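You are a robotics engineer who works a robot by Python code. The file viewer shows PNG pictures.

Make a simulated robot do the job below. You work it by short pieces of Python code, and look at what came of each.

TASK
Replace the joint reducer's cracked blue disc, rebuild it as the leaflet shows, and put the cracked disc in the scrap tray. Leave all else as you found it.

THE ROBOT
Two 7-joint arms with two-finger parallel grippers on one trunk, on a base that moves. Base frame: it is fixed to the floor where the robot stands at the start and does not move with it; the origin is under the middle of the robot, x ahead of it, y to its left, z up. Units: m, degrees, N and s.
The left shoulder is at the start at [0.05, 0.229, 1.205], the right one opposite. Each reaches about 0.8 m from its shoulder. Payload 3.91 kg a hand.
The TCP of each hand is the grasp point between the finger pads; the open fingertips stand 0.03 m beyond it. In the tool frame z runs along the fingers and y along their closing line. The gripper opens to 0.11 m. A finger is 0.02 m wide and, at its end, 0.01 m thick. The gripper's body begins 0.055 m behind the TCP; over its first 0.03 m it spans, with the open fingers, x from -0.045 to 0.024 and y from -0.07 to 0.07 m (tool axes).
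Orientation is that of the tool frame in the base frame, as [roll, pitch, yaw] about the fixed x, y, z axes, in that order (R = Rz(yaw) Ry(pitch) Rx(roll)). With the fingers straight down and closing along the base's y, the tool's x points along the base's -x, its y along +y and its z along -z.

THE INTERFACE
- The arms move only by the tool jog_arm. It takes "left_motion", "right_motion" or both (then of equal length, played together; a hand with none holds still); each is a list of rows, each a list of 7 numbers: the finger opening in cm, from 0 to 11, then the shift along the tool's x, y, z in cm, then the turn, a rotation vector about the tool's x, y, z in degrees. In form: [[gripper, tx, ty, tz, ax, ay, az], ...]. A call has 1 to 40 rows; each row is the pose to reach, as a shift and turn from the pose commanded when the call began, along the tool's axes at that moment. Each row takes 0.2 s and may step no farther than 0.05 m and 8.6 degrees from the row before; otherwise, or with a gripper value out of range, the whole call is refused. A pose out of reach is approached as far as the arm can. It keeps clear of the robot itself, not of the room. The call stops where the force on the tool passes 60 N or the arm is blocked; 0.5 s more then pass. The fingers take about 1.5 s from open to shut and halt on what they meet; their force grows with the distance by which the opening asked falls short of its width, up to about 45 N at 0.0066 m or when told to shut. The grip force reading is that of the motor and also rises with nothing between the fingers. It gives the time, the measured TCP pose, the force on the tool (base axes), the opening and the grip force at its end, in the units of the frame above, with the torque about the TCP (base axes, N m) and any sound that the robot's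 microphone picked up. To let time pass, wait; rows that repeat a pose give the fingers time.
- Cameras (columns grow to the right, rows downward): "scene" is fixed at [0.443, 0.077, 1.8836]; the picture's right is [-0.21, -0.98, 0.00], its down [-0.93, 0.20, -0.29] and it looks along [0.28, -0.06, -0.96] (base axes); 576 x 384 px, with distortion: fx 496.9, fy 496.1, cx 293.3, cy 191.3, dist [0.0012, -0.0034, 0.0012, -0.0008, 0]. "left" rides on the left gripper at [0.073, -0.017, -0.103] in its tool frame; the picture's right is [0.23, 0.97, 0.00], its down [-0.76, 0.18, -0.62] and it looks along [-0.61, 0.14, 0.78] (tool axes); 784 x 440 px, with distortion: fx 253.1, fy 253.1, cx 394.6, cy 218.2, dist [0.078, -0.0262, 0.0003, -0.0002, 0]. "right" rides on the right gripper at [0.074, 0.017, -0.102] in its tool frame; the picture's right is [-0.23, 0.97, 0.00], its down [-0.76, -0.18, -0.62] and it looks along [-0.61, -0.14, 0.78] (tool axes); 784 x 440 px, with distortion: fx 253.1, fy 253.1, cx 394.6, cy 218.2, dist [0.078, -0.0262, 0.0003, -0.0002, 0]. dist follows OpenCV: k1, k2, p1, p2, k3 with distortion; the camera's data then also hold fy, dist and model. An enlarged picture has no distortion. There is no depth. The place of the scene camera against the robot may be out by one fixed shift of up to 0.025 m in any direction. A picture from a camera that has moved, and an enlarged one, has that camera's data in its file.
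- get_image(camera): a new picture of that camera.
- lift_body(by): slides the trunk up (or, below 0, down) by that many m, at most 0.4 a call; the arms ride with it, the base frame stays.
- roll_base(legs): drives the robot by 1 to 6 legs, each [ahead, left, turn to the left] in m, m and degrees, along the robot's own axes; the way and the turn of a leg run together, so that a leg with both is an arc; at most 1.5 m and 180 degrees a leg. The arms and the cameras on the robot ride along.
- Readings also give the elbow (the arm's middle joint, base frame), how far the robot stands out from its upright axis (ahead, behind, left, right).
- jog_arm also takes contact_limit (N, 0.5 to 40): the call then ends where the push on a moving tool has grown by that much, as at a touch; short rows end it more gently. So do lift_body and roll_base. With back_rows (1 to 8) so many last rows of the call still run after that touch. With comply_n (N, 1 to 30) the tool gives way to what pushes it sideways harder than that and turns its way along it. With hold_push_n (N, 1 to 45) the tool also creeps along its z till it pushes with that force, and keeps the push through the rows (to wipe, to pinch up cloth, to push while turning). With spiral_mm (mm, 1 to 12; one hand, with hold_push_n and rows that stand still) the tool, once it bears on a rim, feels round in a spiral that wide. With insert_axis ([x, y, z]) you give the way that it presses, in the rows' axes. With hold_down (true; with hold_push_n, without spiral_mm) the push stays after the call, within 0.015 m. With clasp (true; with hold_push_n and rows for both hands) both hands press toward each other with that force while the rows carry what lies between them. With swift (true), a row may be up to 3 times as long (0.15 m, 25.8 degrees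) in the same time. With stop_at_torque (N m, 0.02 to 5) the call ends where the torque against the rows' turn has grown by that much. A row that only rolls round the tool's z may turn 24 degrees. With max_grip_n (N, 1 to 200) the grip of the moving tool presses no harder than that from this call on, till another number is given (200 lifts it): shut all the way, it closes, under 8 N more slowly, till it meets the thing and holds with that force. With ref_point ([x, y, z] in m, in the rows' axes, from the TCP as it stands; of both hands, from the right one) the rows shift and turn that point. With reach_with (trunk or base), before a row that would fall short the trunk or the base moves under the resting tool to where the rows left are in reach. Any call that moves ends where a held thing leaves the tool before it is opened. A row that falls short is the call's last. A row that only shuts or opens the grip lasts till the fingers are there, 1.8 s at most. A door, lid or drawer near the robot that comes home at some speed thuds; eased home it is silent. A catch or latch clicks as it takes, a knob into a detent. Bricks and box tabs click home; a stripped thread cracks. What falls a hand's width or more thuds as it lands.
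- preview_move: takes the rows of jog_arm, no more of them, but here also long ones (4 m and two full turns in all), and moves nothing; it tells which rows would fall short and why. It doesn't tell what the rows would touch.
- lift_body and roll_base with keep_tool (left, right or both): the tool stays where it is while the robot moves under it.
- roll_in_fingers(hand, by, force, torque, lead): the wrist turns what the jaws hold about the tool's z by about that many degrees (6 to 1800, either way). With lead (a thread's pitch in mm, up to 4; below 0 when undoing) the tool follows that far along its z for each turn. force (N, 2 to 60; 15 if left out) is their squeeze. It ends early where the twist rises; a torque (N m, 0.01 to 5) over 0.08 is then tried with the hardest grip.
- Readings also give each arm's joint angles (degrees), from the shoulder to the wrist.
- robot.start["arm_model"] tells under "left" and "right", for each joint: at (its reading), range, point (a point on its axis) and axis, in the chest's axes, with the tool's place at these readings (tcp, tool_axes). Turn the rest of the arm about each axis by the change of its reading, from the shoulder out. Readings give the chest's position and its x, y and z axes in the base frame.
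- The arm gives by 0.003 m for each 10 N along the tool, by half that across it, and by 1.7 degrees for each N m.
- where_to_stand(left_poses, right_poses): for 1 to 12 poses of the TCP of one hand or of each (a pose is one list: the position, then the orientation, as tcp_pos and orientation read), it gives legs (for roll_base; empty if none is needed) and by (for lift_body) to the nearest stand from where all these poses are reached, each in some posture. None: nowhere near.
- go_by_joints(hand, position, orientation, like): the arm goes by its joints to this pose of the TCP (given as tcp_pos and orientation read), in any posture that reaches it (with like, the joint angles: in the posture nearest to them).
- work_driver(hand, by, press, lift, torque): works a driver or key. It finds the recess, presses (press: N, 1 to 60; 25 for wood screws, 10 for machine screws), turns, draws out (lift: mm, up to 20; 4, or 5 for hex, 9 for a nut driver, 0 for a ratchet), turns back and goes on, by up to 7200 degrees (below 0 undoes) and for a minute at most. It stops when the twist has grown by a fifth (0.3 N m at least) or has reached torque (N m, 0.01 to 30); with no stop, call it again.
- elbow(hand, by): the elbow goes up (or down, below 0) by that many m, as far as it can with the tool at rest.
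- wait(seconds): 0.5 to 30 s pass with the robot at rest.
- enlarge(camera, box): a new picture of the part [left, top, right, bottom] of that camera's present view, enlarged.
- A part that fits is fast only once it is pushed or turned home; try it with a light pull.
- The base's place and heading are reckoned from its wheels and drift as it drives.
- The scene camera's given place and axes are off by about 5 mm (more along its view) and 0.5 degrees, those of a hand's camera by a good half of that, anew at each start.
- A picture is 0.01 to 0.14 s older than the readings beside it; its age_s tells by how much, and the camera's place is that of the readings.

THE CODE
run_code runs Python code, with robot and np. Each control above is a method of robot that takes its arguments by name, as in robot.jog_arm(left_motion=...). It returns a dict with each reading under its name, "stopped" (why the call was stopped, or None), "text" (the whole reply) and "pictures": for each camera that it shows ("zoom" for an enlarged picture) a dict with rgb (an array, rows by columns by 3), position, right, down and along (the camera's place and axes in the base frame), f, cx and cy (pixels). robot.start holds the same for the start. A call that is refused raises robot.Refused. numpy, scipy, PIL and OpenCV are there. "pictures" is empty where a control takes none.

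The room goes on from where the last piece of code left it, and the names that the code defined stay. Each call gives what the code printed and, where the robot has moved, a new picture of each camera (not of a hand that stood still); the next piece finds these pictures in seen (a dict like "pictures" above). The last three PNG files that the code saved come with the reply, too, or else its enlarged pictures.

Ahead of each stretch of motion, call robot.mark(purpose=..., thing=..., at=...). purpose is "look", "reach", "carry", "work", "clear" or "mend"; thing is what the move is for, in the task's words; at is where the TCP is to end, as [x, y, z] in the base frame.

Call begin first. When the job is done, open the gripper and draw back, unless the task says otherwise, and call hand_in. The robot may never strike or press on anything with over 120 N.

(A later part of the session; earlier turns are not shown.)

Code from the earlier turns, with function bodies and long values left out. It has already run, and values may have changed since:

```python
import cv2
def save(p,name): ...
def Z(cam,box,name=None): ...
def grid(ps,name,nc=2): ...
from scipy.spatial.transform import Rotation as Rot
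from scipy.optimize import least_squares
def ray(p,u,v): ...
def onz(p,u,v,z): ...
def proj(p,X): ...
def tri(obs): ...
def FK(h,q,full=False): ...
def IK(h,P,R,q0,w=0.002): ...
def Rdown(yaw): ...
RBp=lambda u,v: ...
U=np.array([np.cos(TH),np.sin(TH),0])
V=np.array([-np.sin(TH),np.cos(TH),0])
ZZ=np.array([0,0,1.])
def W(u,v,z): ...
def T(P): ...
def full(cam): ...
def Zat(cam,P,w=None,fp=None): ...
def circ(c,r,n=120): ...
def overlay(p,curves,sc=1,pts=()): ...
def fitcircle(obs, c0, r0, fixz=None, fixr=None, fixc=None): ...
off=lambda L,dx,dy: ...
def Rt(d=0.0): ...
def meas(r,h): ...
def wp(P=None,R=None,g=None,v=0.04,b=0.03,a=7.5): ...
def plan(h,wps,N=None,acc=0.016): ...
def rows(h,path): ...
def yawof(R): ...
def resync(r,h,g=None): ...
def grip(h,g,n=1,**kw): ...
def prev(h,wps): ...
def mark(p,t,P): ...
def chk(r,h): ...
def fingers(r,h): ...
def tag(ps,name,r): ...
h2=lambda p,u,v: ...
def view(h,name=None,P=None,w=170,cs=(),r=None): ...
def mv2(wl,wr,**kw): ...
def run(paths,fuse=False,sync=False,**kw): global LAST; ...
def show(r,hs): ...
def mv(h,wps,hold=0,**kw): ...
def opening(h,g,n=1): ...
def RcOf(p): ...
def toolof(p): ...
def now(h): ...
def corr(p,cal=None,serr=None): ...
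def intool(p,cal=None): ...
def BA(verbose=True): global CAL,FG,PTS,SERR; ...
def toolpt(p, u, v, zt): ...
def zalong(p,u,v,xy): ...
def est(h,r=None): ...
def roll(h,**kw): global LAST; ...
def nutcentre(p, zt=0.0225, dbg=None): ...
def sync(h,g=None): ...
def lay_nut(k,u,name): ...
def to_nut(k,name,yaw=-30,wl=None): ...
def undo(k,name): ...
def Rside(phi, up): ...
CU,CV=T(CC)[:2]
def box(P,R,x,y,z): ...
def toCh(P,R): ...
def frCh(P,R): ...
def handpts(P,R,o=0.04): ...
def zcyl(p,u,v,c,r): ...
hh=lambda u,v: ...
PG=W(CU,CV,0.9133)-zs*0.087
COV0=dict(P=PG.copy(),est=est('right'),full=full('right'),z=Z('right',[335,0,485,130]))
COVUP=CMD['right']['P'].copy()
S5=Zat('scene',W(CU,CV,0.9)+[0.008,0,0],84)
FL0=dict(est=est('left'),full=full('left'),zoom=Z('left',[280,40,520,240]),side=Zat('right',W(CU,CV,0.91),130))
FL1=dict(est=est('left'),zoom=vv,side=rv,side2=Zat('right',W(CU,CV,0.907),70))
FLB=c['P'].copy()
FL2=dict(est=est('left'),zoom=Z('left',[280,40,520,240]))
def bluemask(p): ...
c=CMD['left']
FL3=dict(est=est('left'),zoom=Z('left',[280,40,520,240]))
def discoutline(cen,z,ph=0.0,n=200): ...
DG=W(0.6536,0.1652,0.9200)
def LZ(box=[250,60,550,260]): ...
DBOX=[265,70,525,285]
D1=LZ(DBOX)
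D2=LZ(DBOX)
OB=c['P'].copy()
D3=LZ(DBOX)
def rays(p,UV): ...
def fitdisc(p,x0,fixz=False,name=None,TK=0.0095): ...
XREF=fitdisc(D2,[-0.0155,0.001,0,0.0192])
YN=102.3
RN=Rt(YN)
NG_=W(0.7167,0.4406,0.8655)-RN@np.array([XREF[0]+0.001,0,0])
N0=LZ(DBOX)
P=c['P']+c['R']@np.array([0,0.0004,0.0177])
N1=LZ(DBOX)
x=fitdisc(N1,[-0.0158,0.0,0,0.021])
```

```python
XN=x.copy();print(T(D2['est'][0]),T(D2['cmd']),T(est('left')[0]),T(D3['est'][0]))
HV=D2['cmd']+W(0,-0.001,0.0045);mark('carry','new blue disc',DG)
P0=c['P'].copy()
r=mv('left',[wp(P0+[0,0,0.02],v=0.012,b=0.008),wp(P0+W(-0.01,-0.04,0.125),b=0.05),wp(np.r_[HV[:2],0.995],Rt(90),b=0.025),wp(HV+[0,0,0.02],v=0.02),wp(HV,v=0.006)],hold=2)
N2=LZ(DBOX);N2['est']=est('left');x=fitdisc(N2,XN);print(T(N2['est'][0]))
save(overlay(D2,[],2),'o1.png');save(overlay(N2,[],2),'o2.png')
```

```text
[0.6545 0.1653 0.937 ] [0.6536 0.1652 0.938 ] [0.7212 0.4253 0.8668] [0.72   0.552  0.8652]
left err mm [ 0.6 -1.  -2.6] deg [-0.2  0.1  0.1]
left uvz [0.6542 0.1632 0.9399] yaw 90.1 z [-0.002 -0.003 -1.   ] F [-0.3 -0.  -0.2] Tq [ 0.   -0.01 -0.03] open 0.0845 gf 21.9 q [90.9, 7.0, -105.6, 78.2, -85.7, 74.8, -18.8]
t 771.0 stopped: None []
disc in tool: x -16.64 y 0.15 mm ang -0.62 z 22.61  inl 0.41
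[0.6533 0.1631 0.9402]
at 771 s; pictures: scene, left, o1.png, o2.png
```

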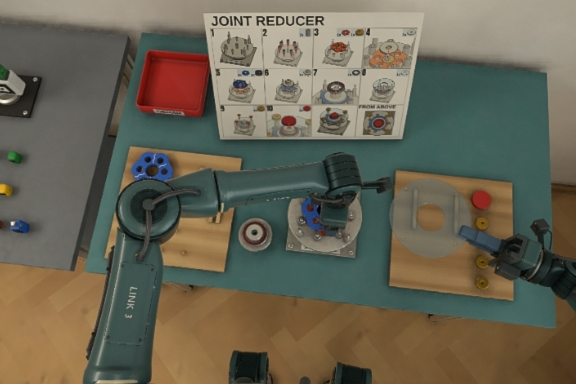

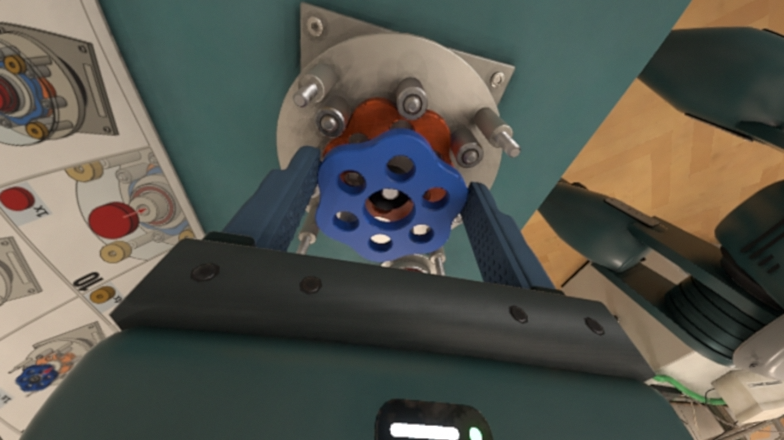

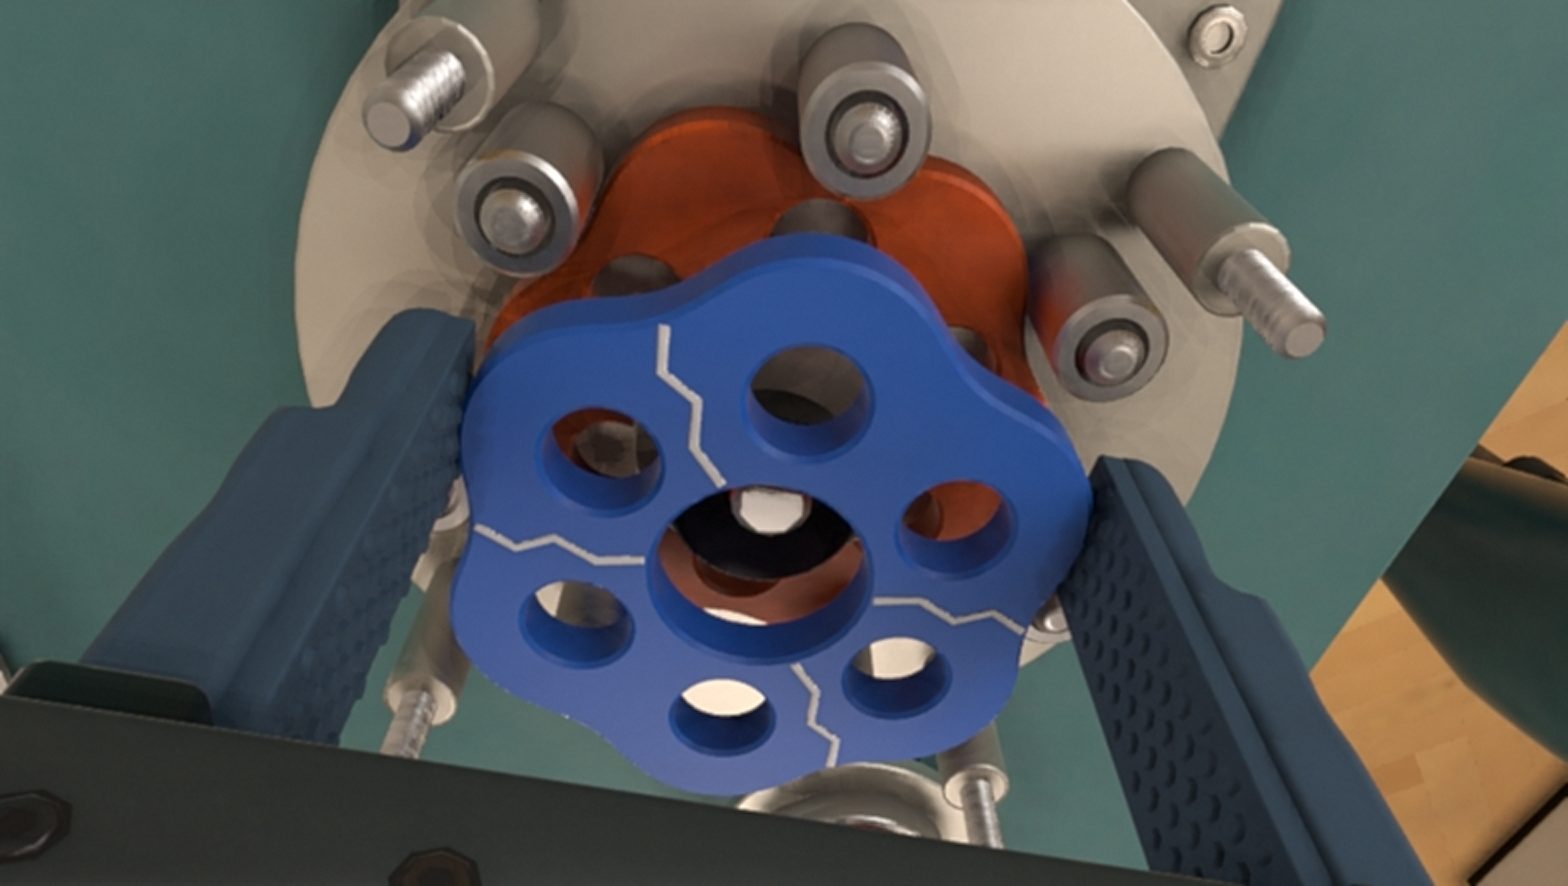

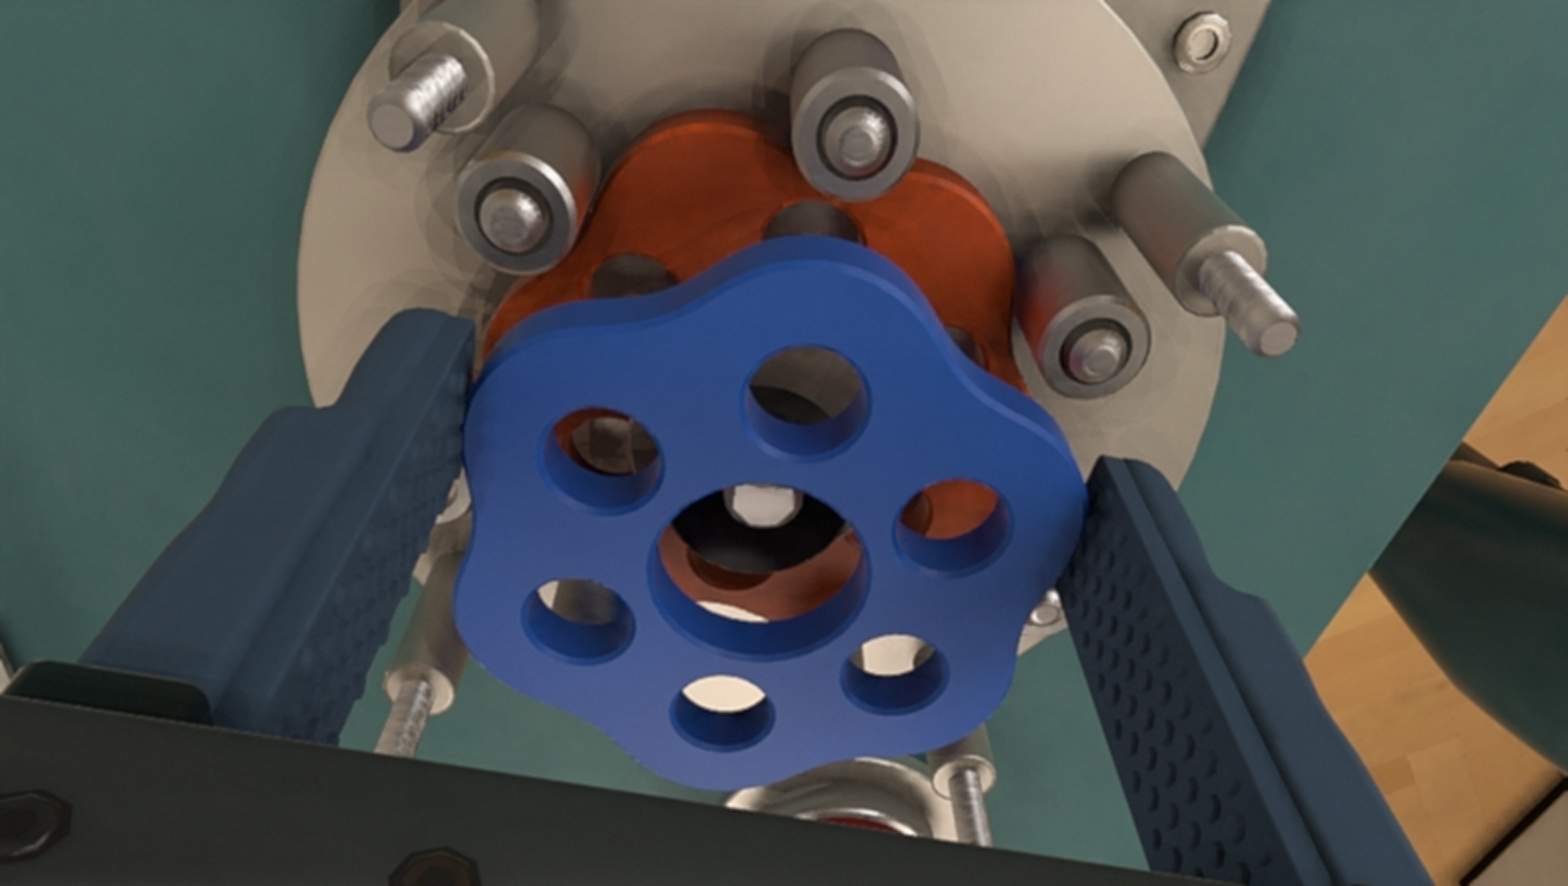

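```python
def pol(r_,a_,z_): return np.array([r_*np.cos(np.radians(a_)),r_*np.sin(np.radians(a_)),z_])
MOD={'FR':pol(.069,-45,.9286),'NR':pol(.069,-135,.9286),'FL':pol(.069,45,.9286),'NL':pol(.069,135,.9286)}
for k,i in dict(p2=0,p4=1,p5=2,p6=3,p3=4,p1=5,p7=6).items(): MOD[k]=pol(.052,-90+360/7*i,.905)
def relpose(p,clk):
    # tool pose in reducer axes (u,v from centre, z absolute); tilt from the reading
    q=intool(p);Pt,Rn=toolof(p);Rn=np.array([U,V,ZZ])@Rn;P0=T(Pt)-[CU,CV,0]
    def F(x):
        R=Rot.from_rotvec([0,0,x[3]]).as_matrix()@Rn
        return np.concatenate([proj(q,R.T@(MOD[k]-x[:3]))[0]-uv for k,uv in clk.items()])
    s=least_squares(F,np.r_[P0,0],x_scale=[1e-3]*3+[1e-2]);return s.x[:3],Rot.from_rotvec([0,0,s.x[3]]).as_matrix()@Rn,np.abs(s.fun).max()
H2=lambda d:{k:np.array(hh(*v_)) for k,v_ in d.items()}
clD1={k:np.array(v_,float) for k,v_ in dict(FR=(167,96),NR=(681,209),p4=(238,141),p2=(439,99),p7=(571,215)).items()}
clD2=H2(dict(FR=(389,121),NR=(1301,339),p4=(510,223),p2=(867,143),p7=(1117,359)))
clN2=H2(dict(FR=(393,124),NR=(1275,337),p4=(510,222),p2=(856,146),p7=(1100,356)))
def discrel(p,clk,xd):
    P,R,e=relpose(p,clk);Xc=P+R@np.array([xd[0],xd[1],xd[3]]);dv=R@np.array([np.cos(xd[2]),np.sin(xd[2]),0])
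    print('tool',P,'res %.1f'%e,'disc',Xc,'ang %.2f'%(np.degrees(np.arctan2(dv[1],dv[0]))+90));return Xc,np.degrees(np.arctan2(dv[1],dv[0]))+90
a1=discrel(D1,clD1,XREF);a2=discrel(D2,clD2,XREF);a3=discrel(N2,clN2,x)
```

```text
tool [ 0.0006 -0.0121  0.9218] res 2.1 disc [0.0006 0.0036 0.9009] ang 0.21
tool [ 0.0005 -0.0108  0.9385] res 1.4 disc [0.0004 0.0049 0.9176] ang 0.36
tool [-0.0003 -0.0123  0.9424] res 1.6 disc [-0.0005  0.0042  0.9197] ang 0.66
at 771 s; pictures: none, as the robot has not moved
```

```python
P=c['P']+W(0.0009,-0.0007,-0.001);RI=Rt(89.5);mark('carry','new blue disc',P-[0,0,0.018])
r=mv('left',[wp(P,RI,v=0.002,b=0),wp(P-[0,0,0.021],v=0.002)],contact_limit=4)
N3=LZ(DBOX);N3['est']=est('left');x3=fitdisc(N3,x);print(T(N3['est'][0]))
rv=Zat('right',W(CU,CV,0.895),100);grid([N3,D1,rv],'v.png')
```

```text
left cmd after stop [0.6545 0.1635 0.9209]
left err mm [-0.  -1.1  0. ] deg [-0.2  0.   0.1]
left uvz [0.6545 0.1624 0.9209] yaw 89.6 z [-0.    -0.003 -1.   ] F [-1.   0.7  0.2] Tq [ 0.03 -0.01  0.02] open 0.0845 gf 21.7 q [88.8, 6.1, -106.6, 76.6, -87.0, 73.3, -19.6]
t 774.3 stopped: stopped in row 12 (left hand): the force on the tool changed by as much as was asked; the commanded pose now lies on the row's line, as far along as the tool got []
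disc in tool: x -16.80 y 0.14 mm ang -0.75 z 22.51  inl 0.36
[0.6539 0.1621 0.9209]
at 774 s; pictures: scene, left, v.png
```

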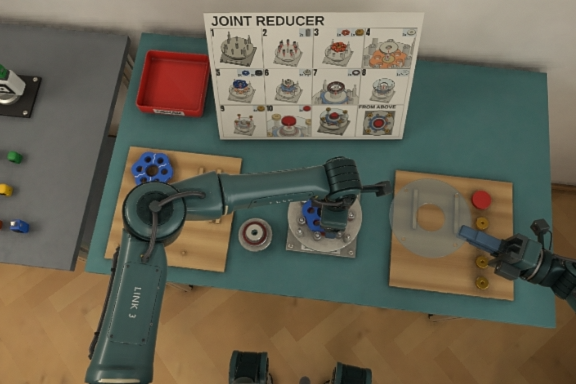

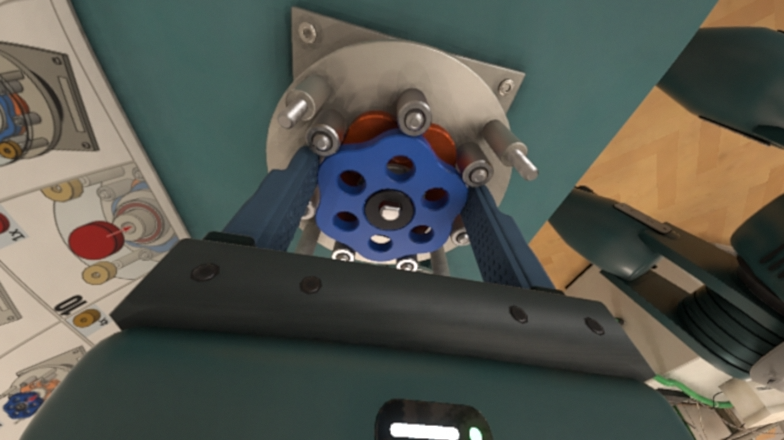

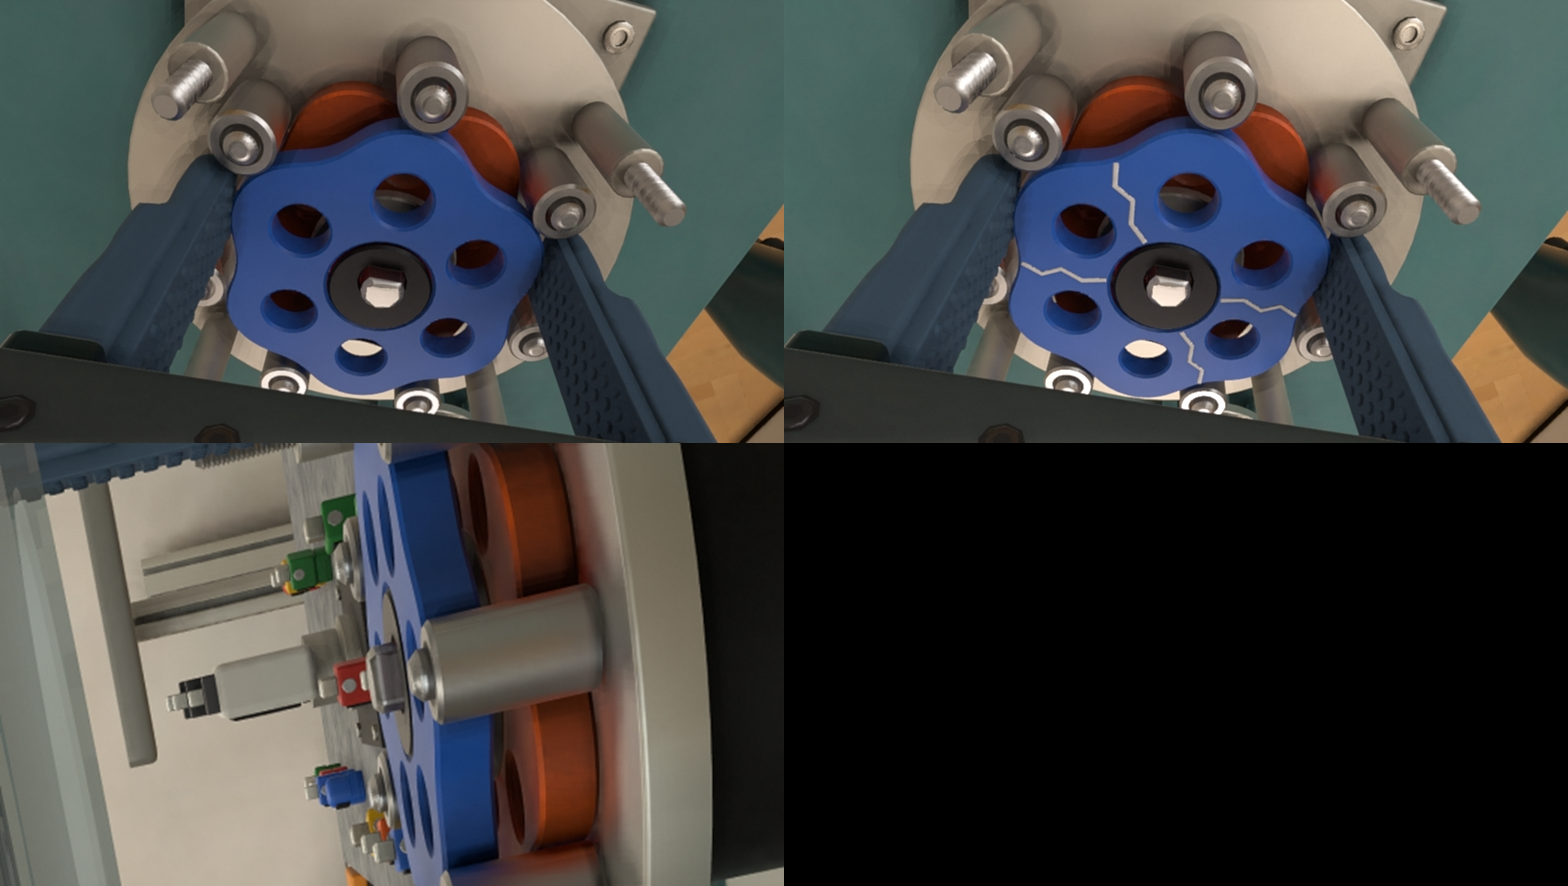

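```python
P0=c['P'].copy();mark('clear','new blue disc',P0+[0,0,0.06]);r=run({'left':opening('left',9.4)})
print(T(FL2['est'][0]),T(FL3['est'][0]),T(FLB),T(FL0['est'][0]),T(FL1['est'][0]),yawof(FL0['est'][1]),yawof(FL2['est'][1]))
PF=np.r_[FL2['est'][0][:2],0.8935];mark('reach','flange hub',PF)
r=mv('left',[wp(P0+[0,0,0.02],v=0.01,b=0.005),wp(P0+[0,0,0.075],RI,b=0.02),wp(W(0.612,0.29,0.995),Rt(25),g=5.2,b=0.04,a=8.2),wp(PF+[0,0,0.045],Rt(0),a=8.2),wp(PF+[0,0,0.012],v=0.012),wp(PF,v=0.005)],hold=2)
FBOX=[280,40,520,240];F4=LZ(FBOX);print(T(est('left')[0]));S7=Zat('scene',W(CU,CV,0.9),70)
save(overlay(S7,[],2),'s7.png');grid([FL0['zoom'],FL2['zoom'],FL3['zoom'],F4],'v.png')
```

```text
left err mm [ 0.1 -1.   0. ] deg [-0.2  0.   0.1]
left uvz [0.6546 0.1625 0.9209] yaw 89.6 z [-0.    -0.003 -1.   ] F [ 0.5 -0.  -0.4] Tq [-0.05 -0.01 -0.02] open 0.0943 gf 0.0 q [88.8, 6.1, -106.6, 76.5, -87.0, 73.3, -19.6]
t 774.8 stopped: None []
[0.6006 0.3189 0.8937] [0.6006 0.3186 0.8922] [0.6    0.318  0.8935] [0.6537 0.1765 0.9497] [0.6545 0.1769 0.9612] -0.08538346668174768 -0.16883529897614835
left err mm [-0.2 -0.9 -1.3] deg [-0.1  0.1  0.2]
left uvz [0.6004 0.318  0.8922] yaw 0.2 z [-0.002 -0.002 -1.   ] F [ 0.2  0.2 -0.3] Tq [0.03 0.04 0.  ] open 0.0515 gf 0.0 q [86.4, 35.5, -109.2, 104.9, -98.7, 70.3, -107.9]
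t 779.5 stopped: None []
[0.6014 0.3181 0.8915]
at 780 s; pictures: scene, left, s7.png, v.png
```

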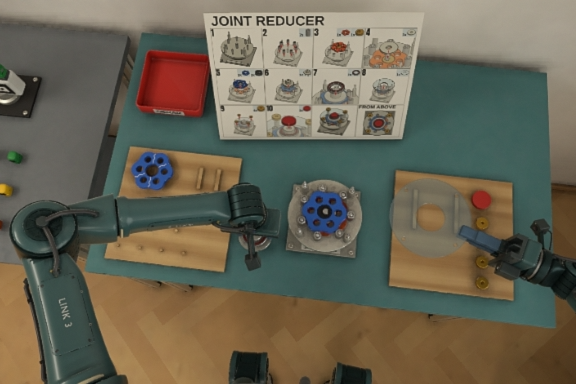

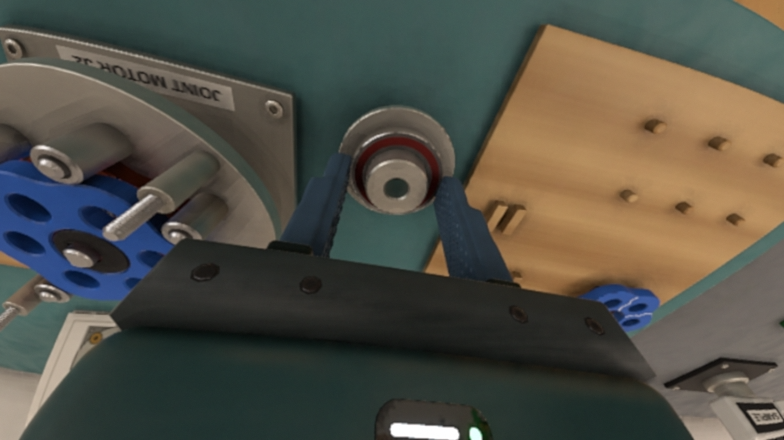

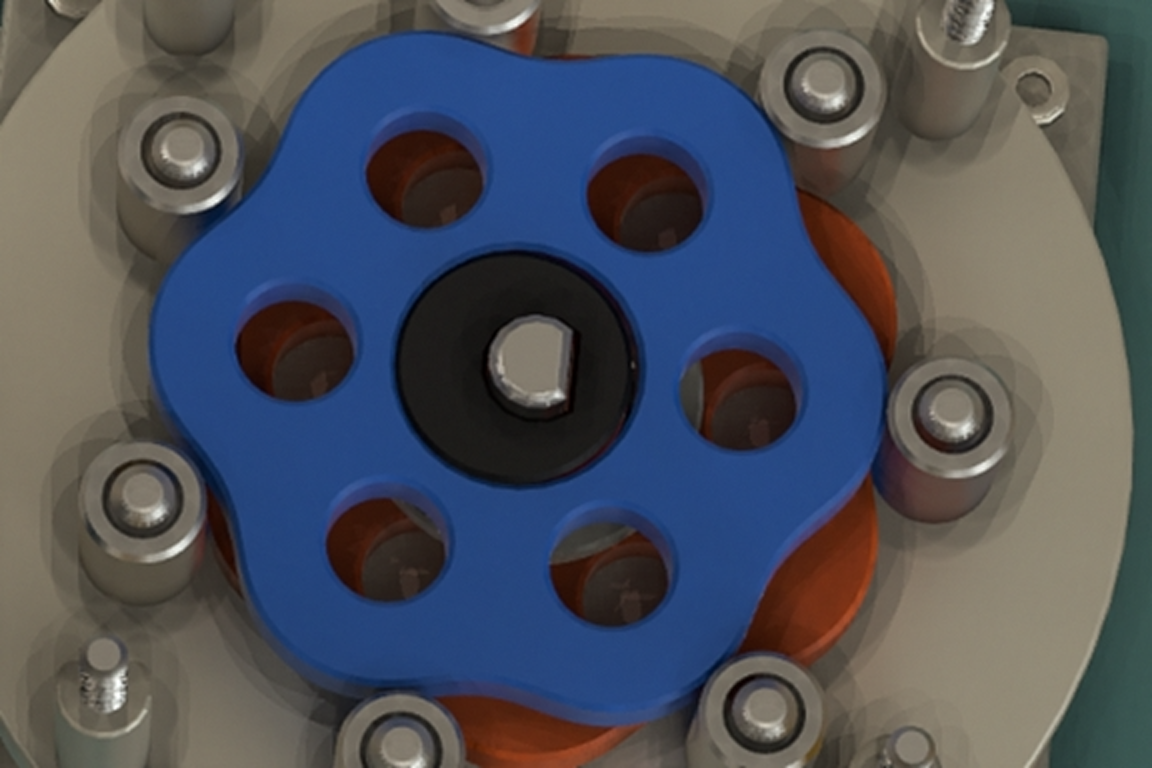

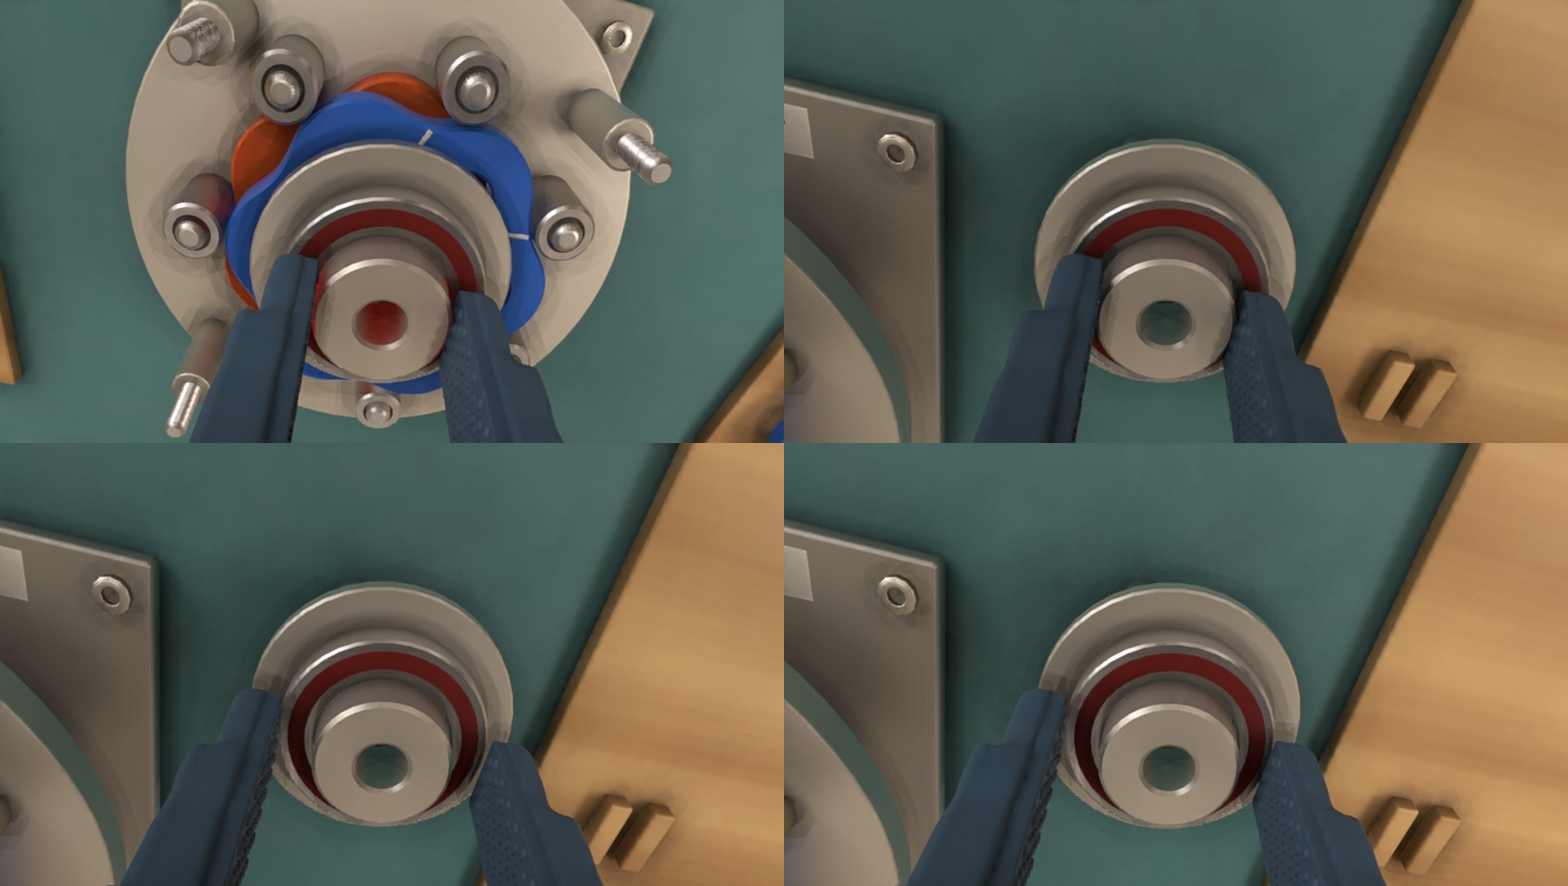

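```python
P0=c['P']+W(0.0002,0.0007,0.0003)
r=run({'left':[(P0,Rt(-0.2),5.2),(P0,Rt(-0.2),0)]},max_grip_n=30)
F5=LZ(FBOX)
HV=np.r_[FL0['est'][0][:2],0.9765]+W(0,0.0008,0);mark('carry','flange with bearing',FL0['est'][0])
r=mv('left',[wp(P0+[0,0,0.02],v=0.012,b=0.008),wp(np.r_[P0[:2],1.02],b=0.03),wp(np.r_[HV[:2],1.025],b=0.02),wp(HV+[0,0,0.02],v=0.02),wp(HV,v=0.006)],hold=2)
F6=LZ(FBOX);F6['est']=est('left');print(T(F6['est'][0]),yawof(F6['est'][1]));save(overlay(F6,[],2),'o1.png')
rv=Zat('right',W(CU,CV,0.907),70);grid([FL1['side2'],rv],'v.png')
```

```text
left err mm [ 1.2 -0.4 -1.3] deg [ 0.   0.1 -0.1]
left uvz [0.602  0.3192 0.8925] yaw -0.3 z [-0.002  0.    -1.   ] F [-0.3 -0.1  0.9] Tq [ 0.02 -0.02  0.01] open 0.0338 gf 26.2 q [86.6, 35.7, -109.2, 105.0, -98.5, 70.4, -108.4]
t 780.7 stopped: None []
left err mm [ 1.3 -0.8 -1.4] deg [ 0.   0.1 -0.1]
left uvz [0.655  0.1765 0.9751] yaw -0.3 z [-0.002  0.    -1.   ] F [-1.4 -0.7 -2.1] Tq [ 0.01 -0.02 -0.03] open 0.0338 gf 26.1 q [93.4, 10.0, -102.3, 81.2, -84.8, 79.0, -109.3]
t 784.0 stopped: None []
[0.6552 0.1773 0.9748] -0.23665463407166953
at 784 s; pictures: scene, left, o1.png, v.png
```

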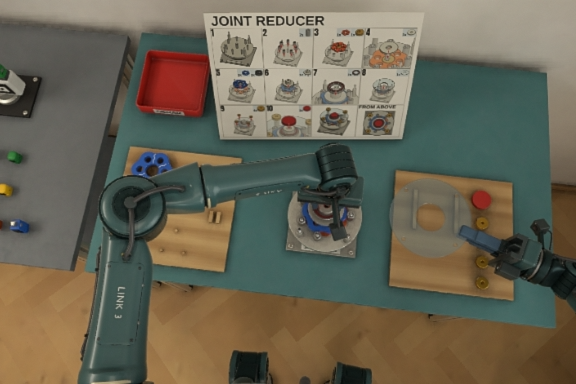

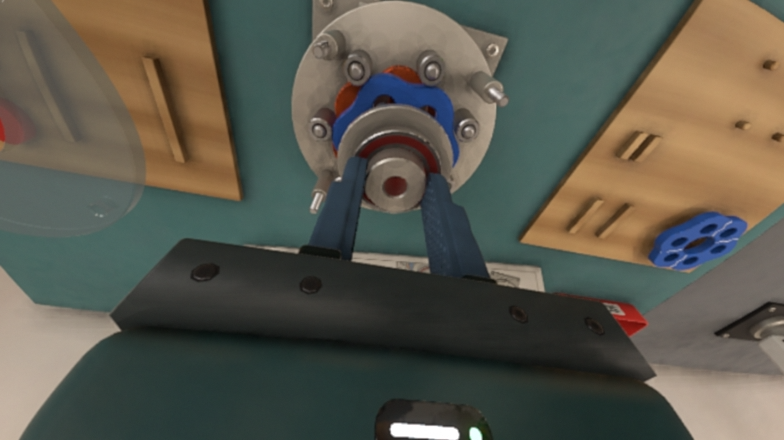

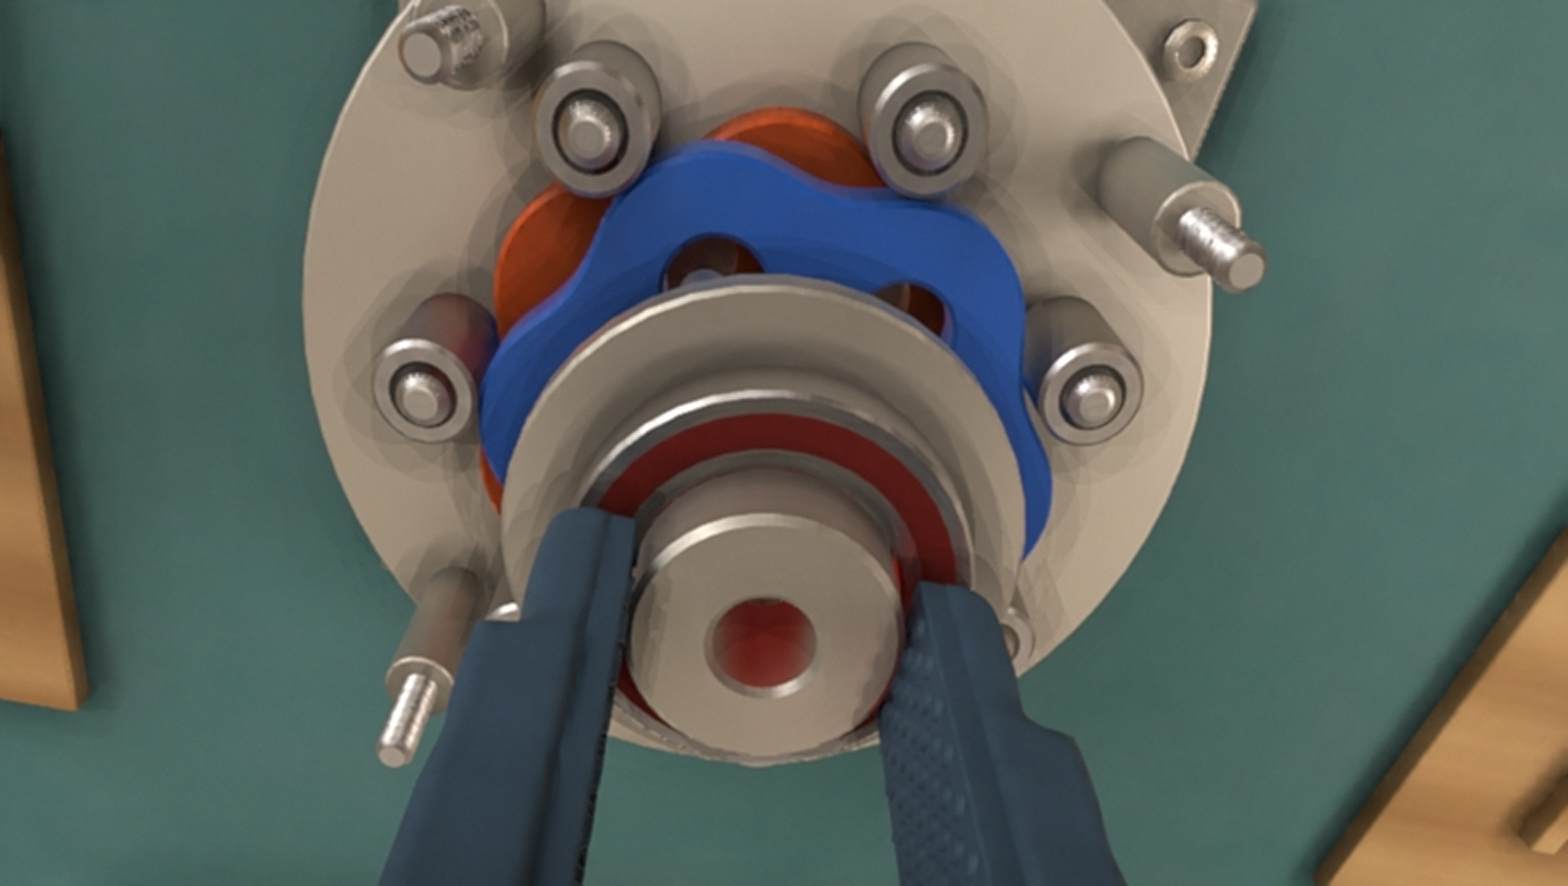

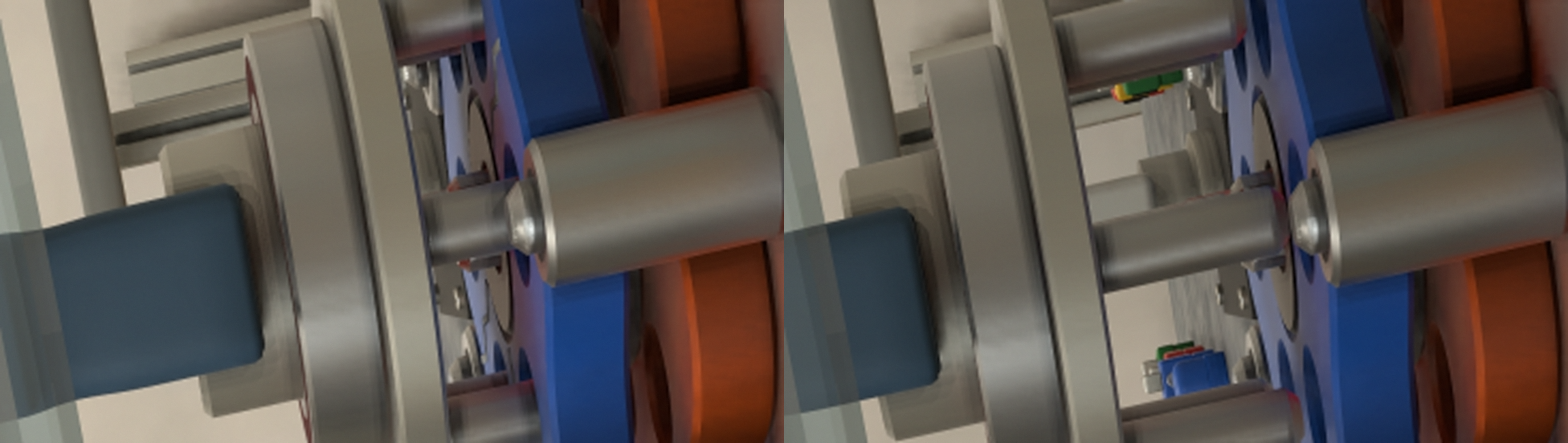

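```python
for k in ('zoom',): FL0[k]['cam']='left';FL1[k]['cam']='left'
cl0={k:np.array(v_,float) for k,v_ in dict(NR=(184,47),NL=(660,171),FR=(176,428),p7=(282,92),p1=(478,90),p2=(189,235),p3=(567,235)).items()}
cl1={k:np.array(v_,float)-[0,443] for k,v_ in dict(NR=(198,479),NL=(641,596),FR=(189,845),p7=(289,521),p1=(472,520),p2=(199,659),p3=(556,660)).items()}
cl6=H2(dict(NR=(422,57),NL=(1247,270),FR=(394,753),p7=(591,140),p1=(929,139),p2=(421,402),p3=(1095,404)))
for p,cl,bore in ((FL0['zoom'],cl0,(381.5,324)),(FL1['zoom'],cl1,(381.5,324)),(F6,cl6,hh(762,645))):
    P,R,e=relpose(p,cl);Xb=toolpt(p,*bore,0.0209);print(P,'res %.1f'%e,'yaw %.2f'%np.degrees(np.arctan2(-R[1,0],-R[0,0])),'bore',P+R@Xb,'pin plane',P+R@(Xb+[0,0,0.05]))
def lat(p,u,v_,vv_): 
    o,d=ray(corr(p),u,v_);t=(vv_-o@V)/(d@V);return T(o+t*d)
s_=FL1['side2']
print('near pin old',lat(s_,440,225,CV-0.028),'new',lat(rv,440,233,CV-0.028),lat(rv,330,256,CV-0.028))
print('hub old',lat(s_,163,145,CV),lat(s_,212,415,CV),'new',lat(rv,845-784,170,CV),lat(rv,893-784,440,CV))
```

```text
[-0.0001  0.0006  0.9527] res 2.2 yaw -0.18 bore [-0.0008  0.0004  0.9318] pin plane [-0.0007  0.0004  0.8818]
[0.0003 0.0007 0.9644] res 2.2 yaw -0.26 bore [-0.0004  0.0005  0.9435] pin plane [-0.0003  0.0005  0.8935]
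[0.0005 0.0006 0.9768] res 1.8 yaw -0.34 bore [-0.0007  0.0002  0.9559] pin plane [-0.0008  0.0002  0.9059]
near pin old [0.6538 0.1482 0.9098] new [0.6529 0.1482 0.91  ] [0.6532 0.1482 0.9232]
hub old [0.6707 0.1762 0.9402] [0.6366 0.1762 0.94  ] new [0.6706 0.1762 0.9536] [0.6363 0.1762 0.954 ]
at 784 s; pictures: none, as the robot has not moved
```

```python
P=c['P']+W(0.0002,0.0,-0.0005);mark('carry','flange with bearing',P-[0,0,0.025])
r=mv('left',[wp(P,Rt(0.6),v=0.002,b=0),wp(P-[0,0,0.029],v=0.002)],contact_limit=5)
F7=LZ(FBOX);print(T(est('left')[0]))
rv=Zat('right',W(CU,CV,0.91),130);grid([FL0['zoom'],FL0['side'],F7,rv],'v.png')
```

```text
left cmd after stop [0.6539 0.1773 0.95  ]
left err mm [ 0.3 -1.3  0. ] deg [ 0.1  0.1 -0.3]
left uvz [0.6542 0.176  0.95  ] yaw 0.3 z [-0.002  0.002 -1.   ] F [-1.  -0.4 -2.4] Tq [ 0.   -0.01  0.02] open 0.0338 gf 25.6 q [91.0, 9.5, -103.7, 80.4, -86.7, 76.9, -108.5]
t 788.0 stopped: stopped in row 16 (left hand): the force on the tool changed by as much as was asked; the commanded pose now lies on the row's line, as far along as the tool got []
[0.6545 0.177  0.9501]
at 788 s; pictures: scene, left, v.png
```

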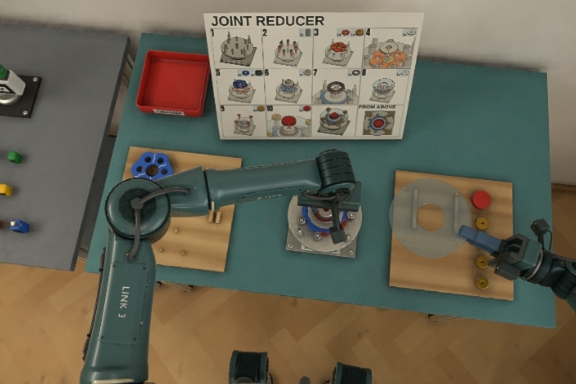

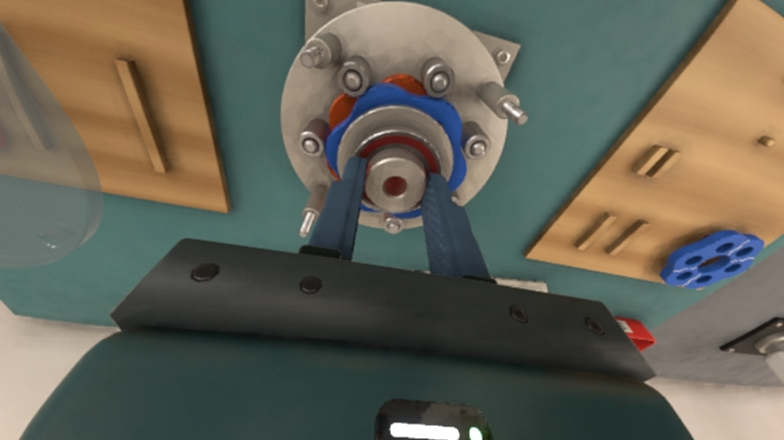

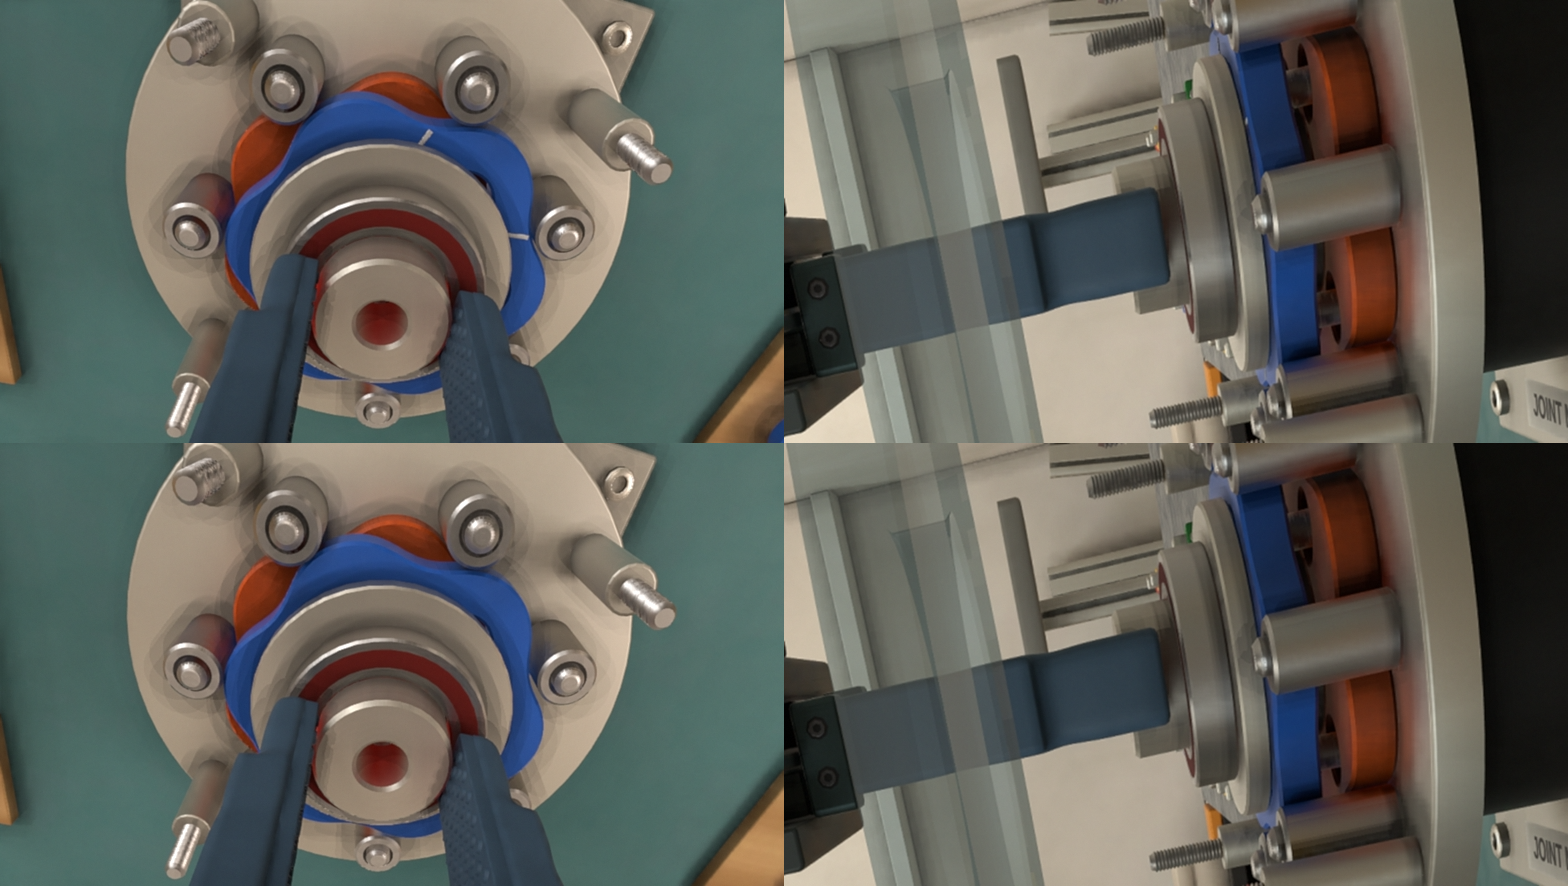

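```python
P0=c['P'].copy();mark('clear','flange',W(0.60,0.44,1.07))
r=run({'left':[(P0-[0,0,0.0005],c['R'],0),(P0-[0,0,0.0005],c['R'],5.2)]})
r=mv('left',[wp(P0+[0,0,0.07],b=0.03),wp(W(0.60,0.44,1.07),Rt(-15))])
S8=Zat('scene',W(CU,CV,0.9)+[0.008,0,0],84)
mark('carry','clear cover',PG)
r=mv('right',[wp(COVUP+W(0,-0.01,0.012),b=0.008,v=0.03),wp(COVUP,v=0.006),wp(COVUP-[0,0,0.007],v=0.003)],hold=2)
print(T(est('right')[0]),T(COV0['est'][0]))
RC1=Z('right',[335,0,485,130]);RC1['cam']='right'
S9=Zat('scene',W(CU,CV,0.93),96);L9=Zat('left',W(CU,CV,0.925),200)
save(overlay(S9,[],2),'o1.png');save(overlay(L9,[],2),'o2.png');grid([COV0['z'],RC1,S5,S8],'v.png')
```

```text
left err mm [ 1.2 -1.3 -0.8] deg [-0.   0.1 -0.1]
left uvz [0.6551 0.176  0.9487] yaw 0.5 z [-0.002 -0.    -1.   ] F [-0.2  1.2 -1. ] Tq [-0.01  0.02  0.01] open 0.0522 gf 0.0 q [90.9, 9.5, -103.8, 80.3, -86.7, 76.8, -108.6]
t 788.7 stopped: None []
left err mm [ 0.2 -1.6 -0.9] deg [-0.12 -0.07 -0.2 ]
left uvz [0.6002 0.4384 1.0691] yaw -15.2 z [ 0.001 -0.002 -1.   ] F [-0.1  0.3 -0.2] Tq [0.01 0.   0.01] open 0.0522 gf 0.1 q [103.9, 58.7, -97.8, 112.7, -81.7, 91.0, -141.0]
t 791.3 stopped: None []
right err mm [-0.1 -1.7 -0.1] deg [ 0.16 -0.16  0.3 ]
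right uvz [0.6253 0.0922 0.9382] yaw 161.3 z [0.321 0.947 0.003] F [-0.7  0.3 -1.4] Tq [-0.12  0.03  0.  ] open 0.0072 gf 44.9 q [51.4, 53.2, -89.7, 96.7, 20.2, 33.9, -54.1]
t 794.3 stopped: None []
[0.6262 0.0915 0.9381] [0.6251 0.0922 0.9122]
at 794 s; pictures: scene, right, left, o1.png, o2.png, v.png
```

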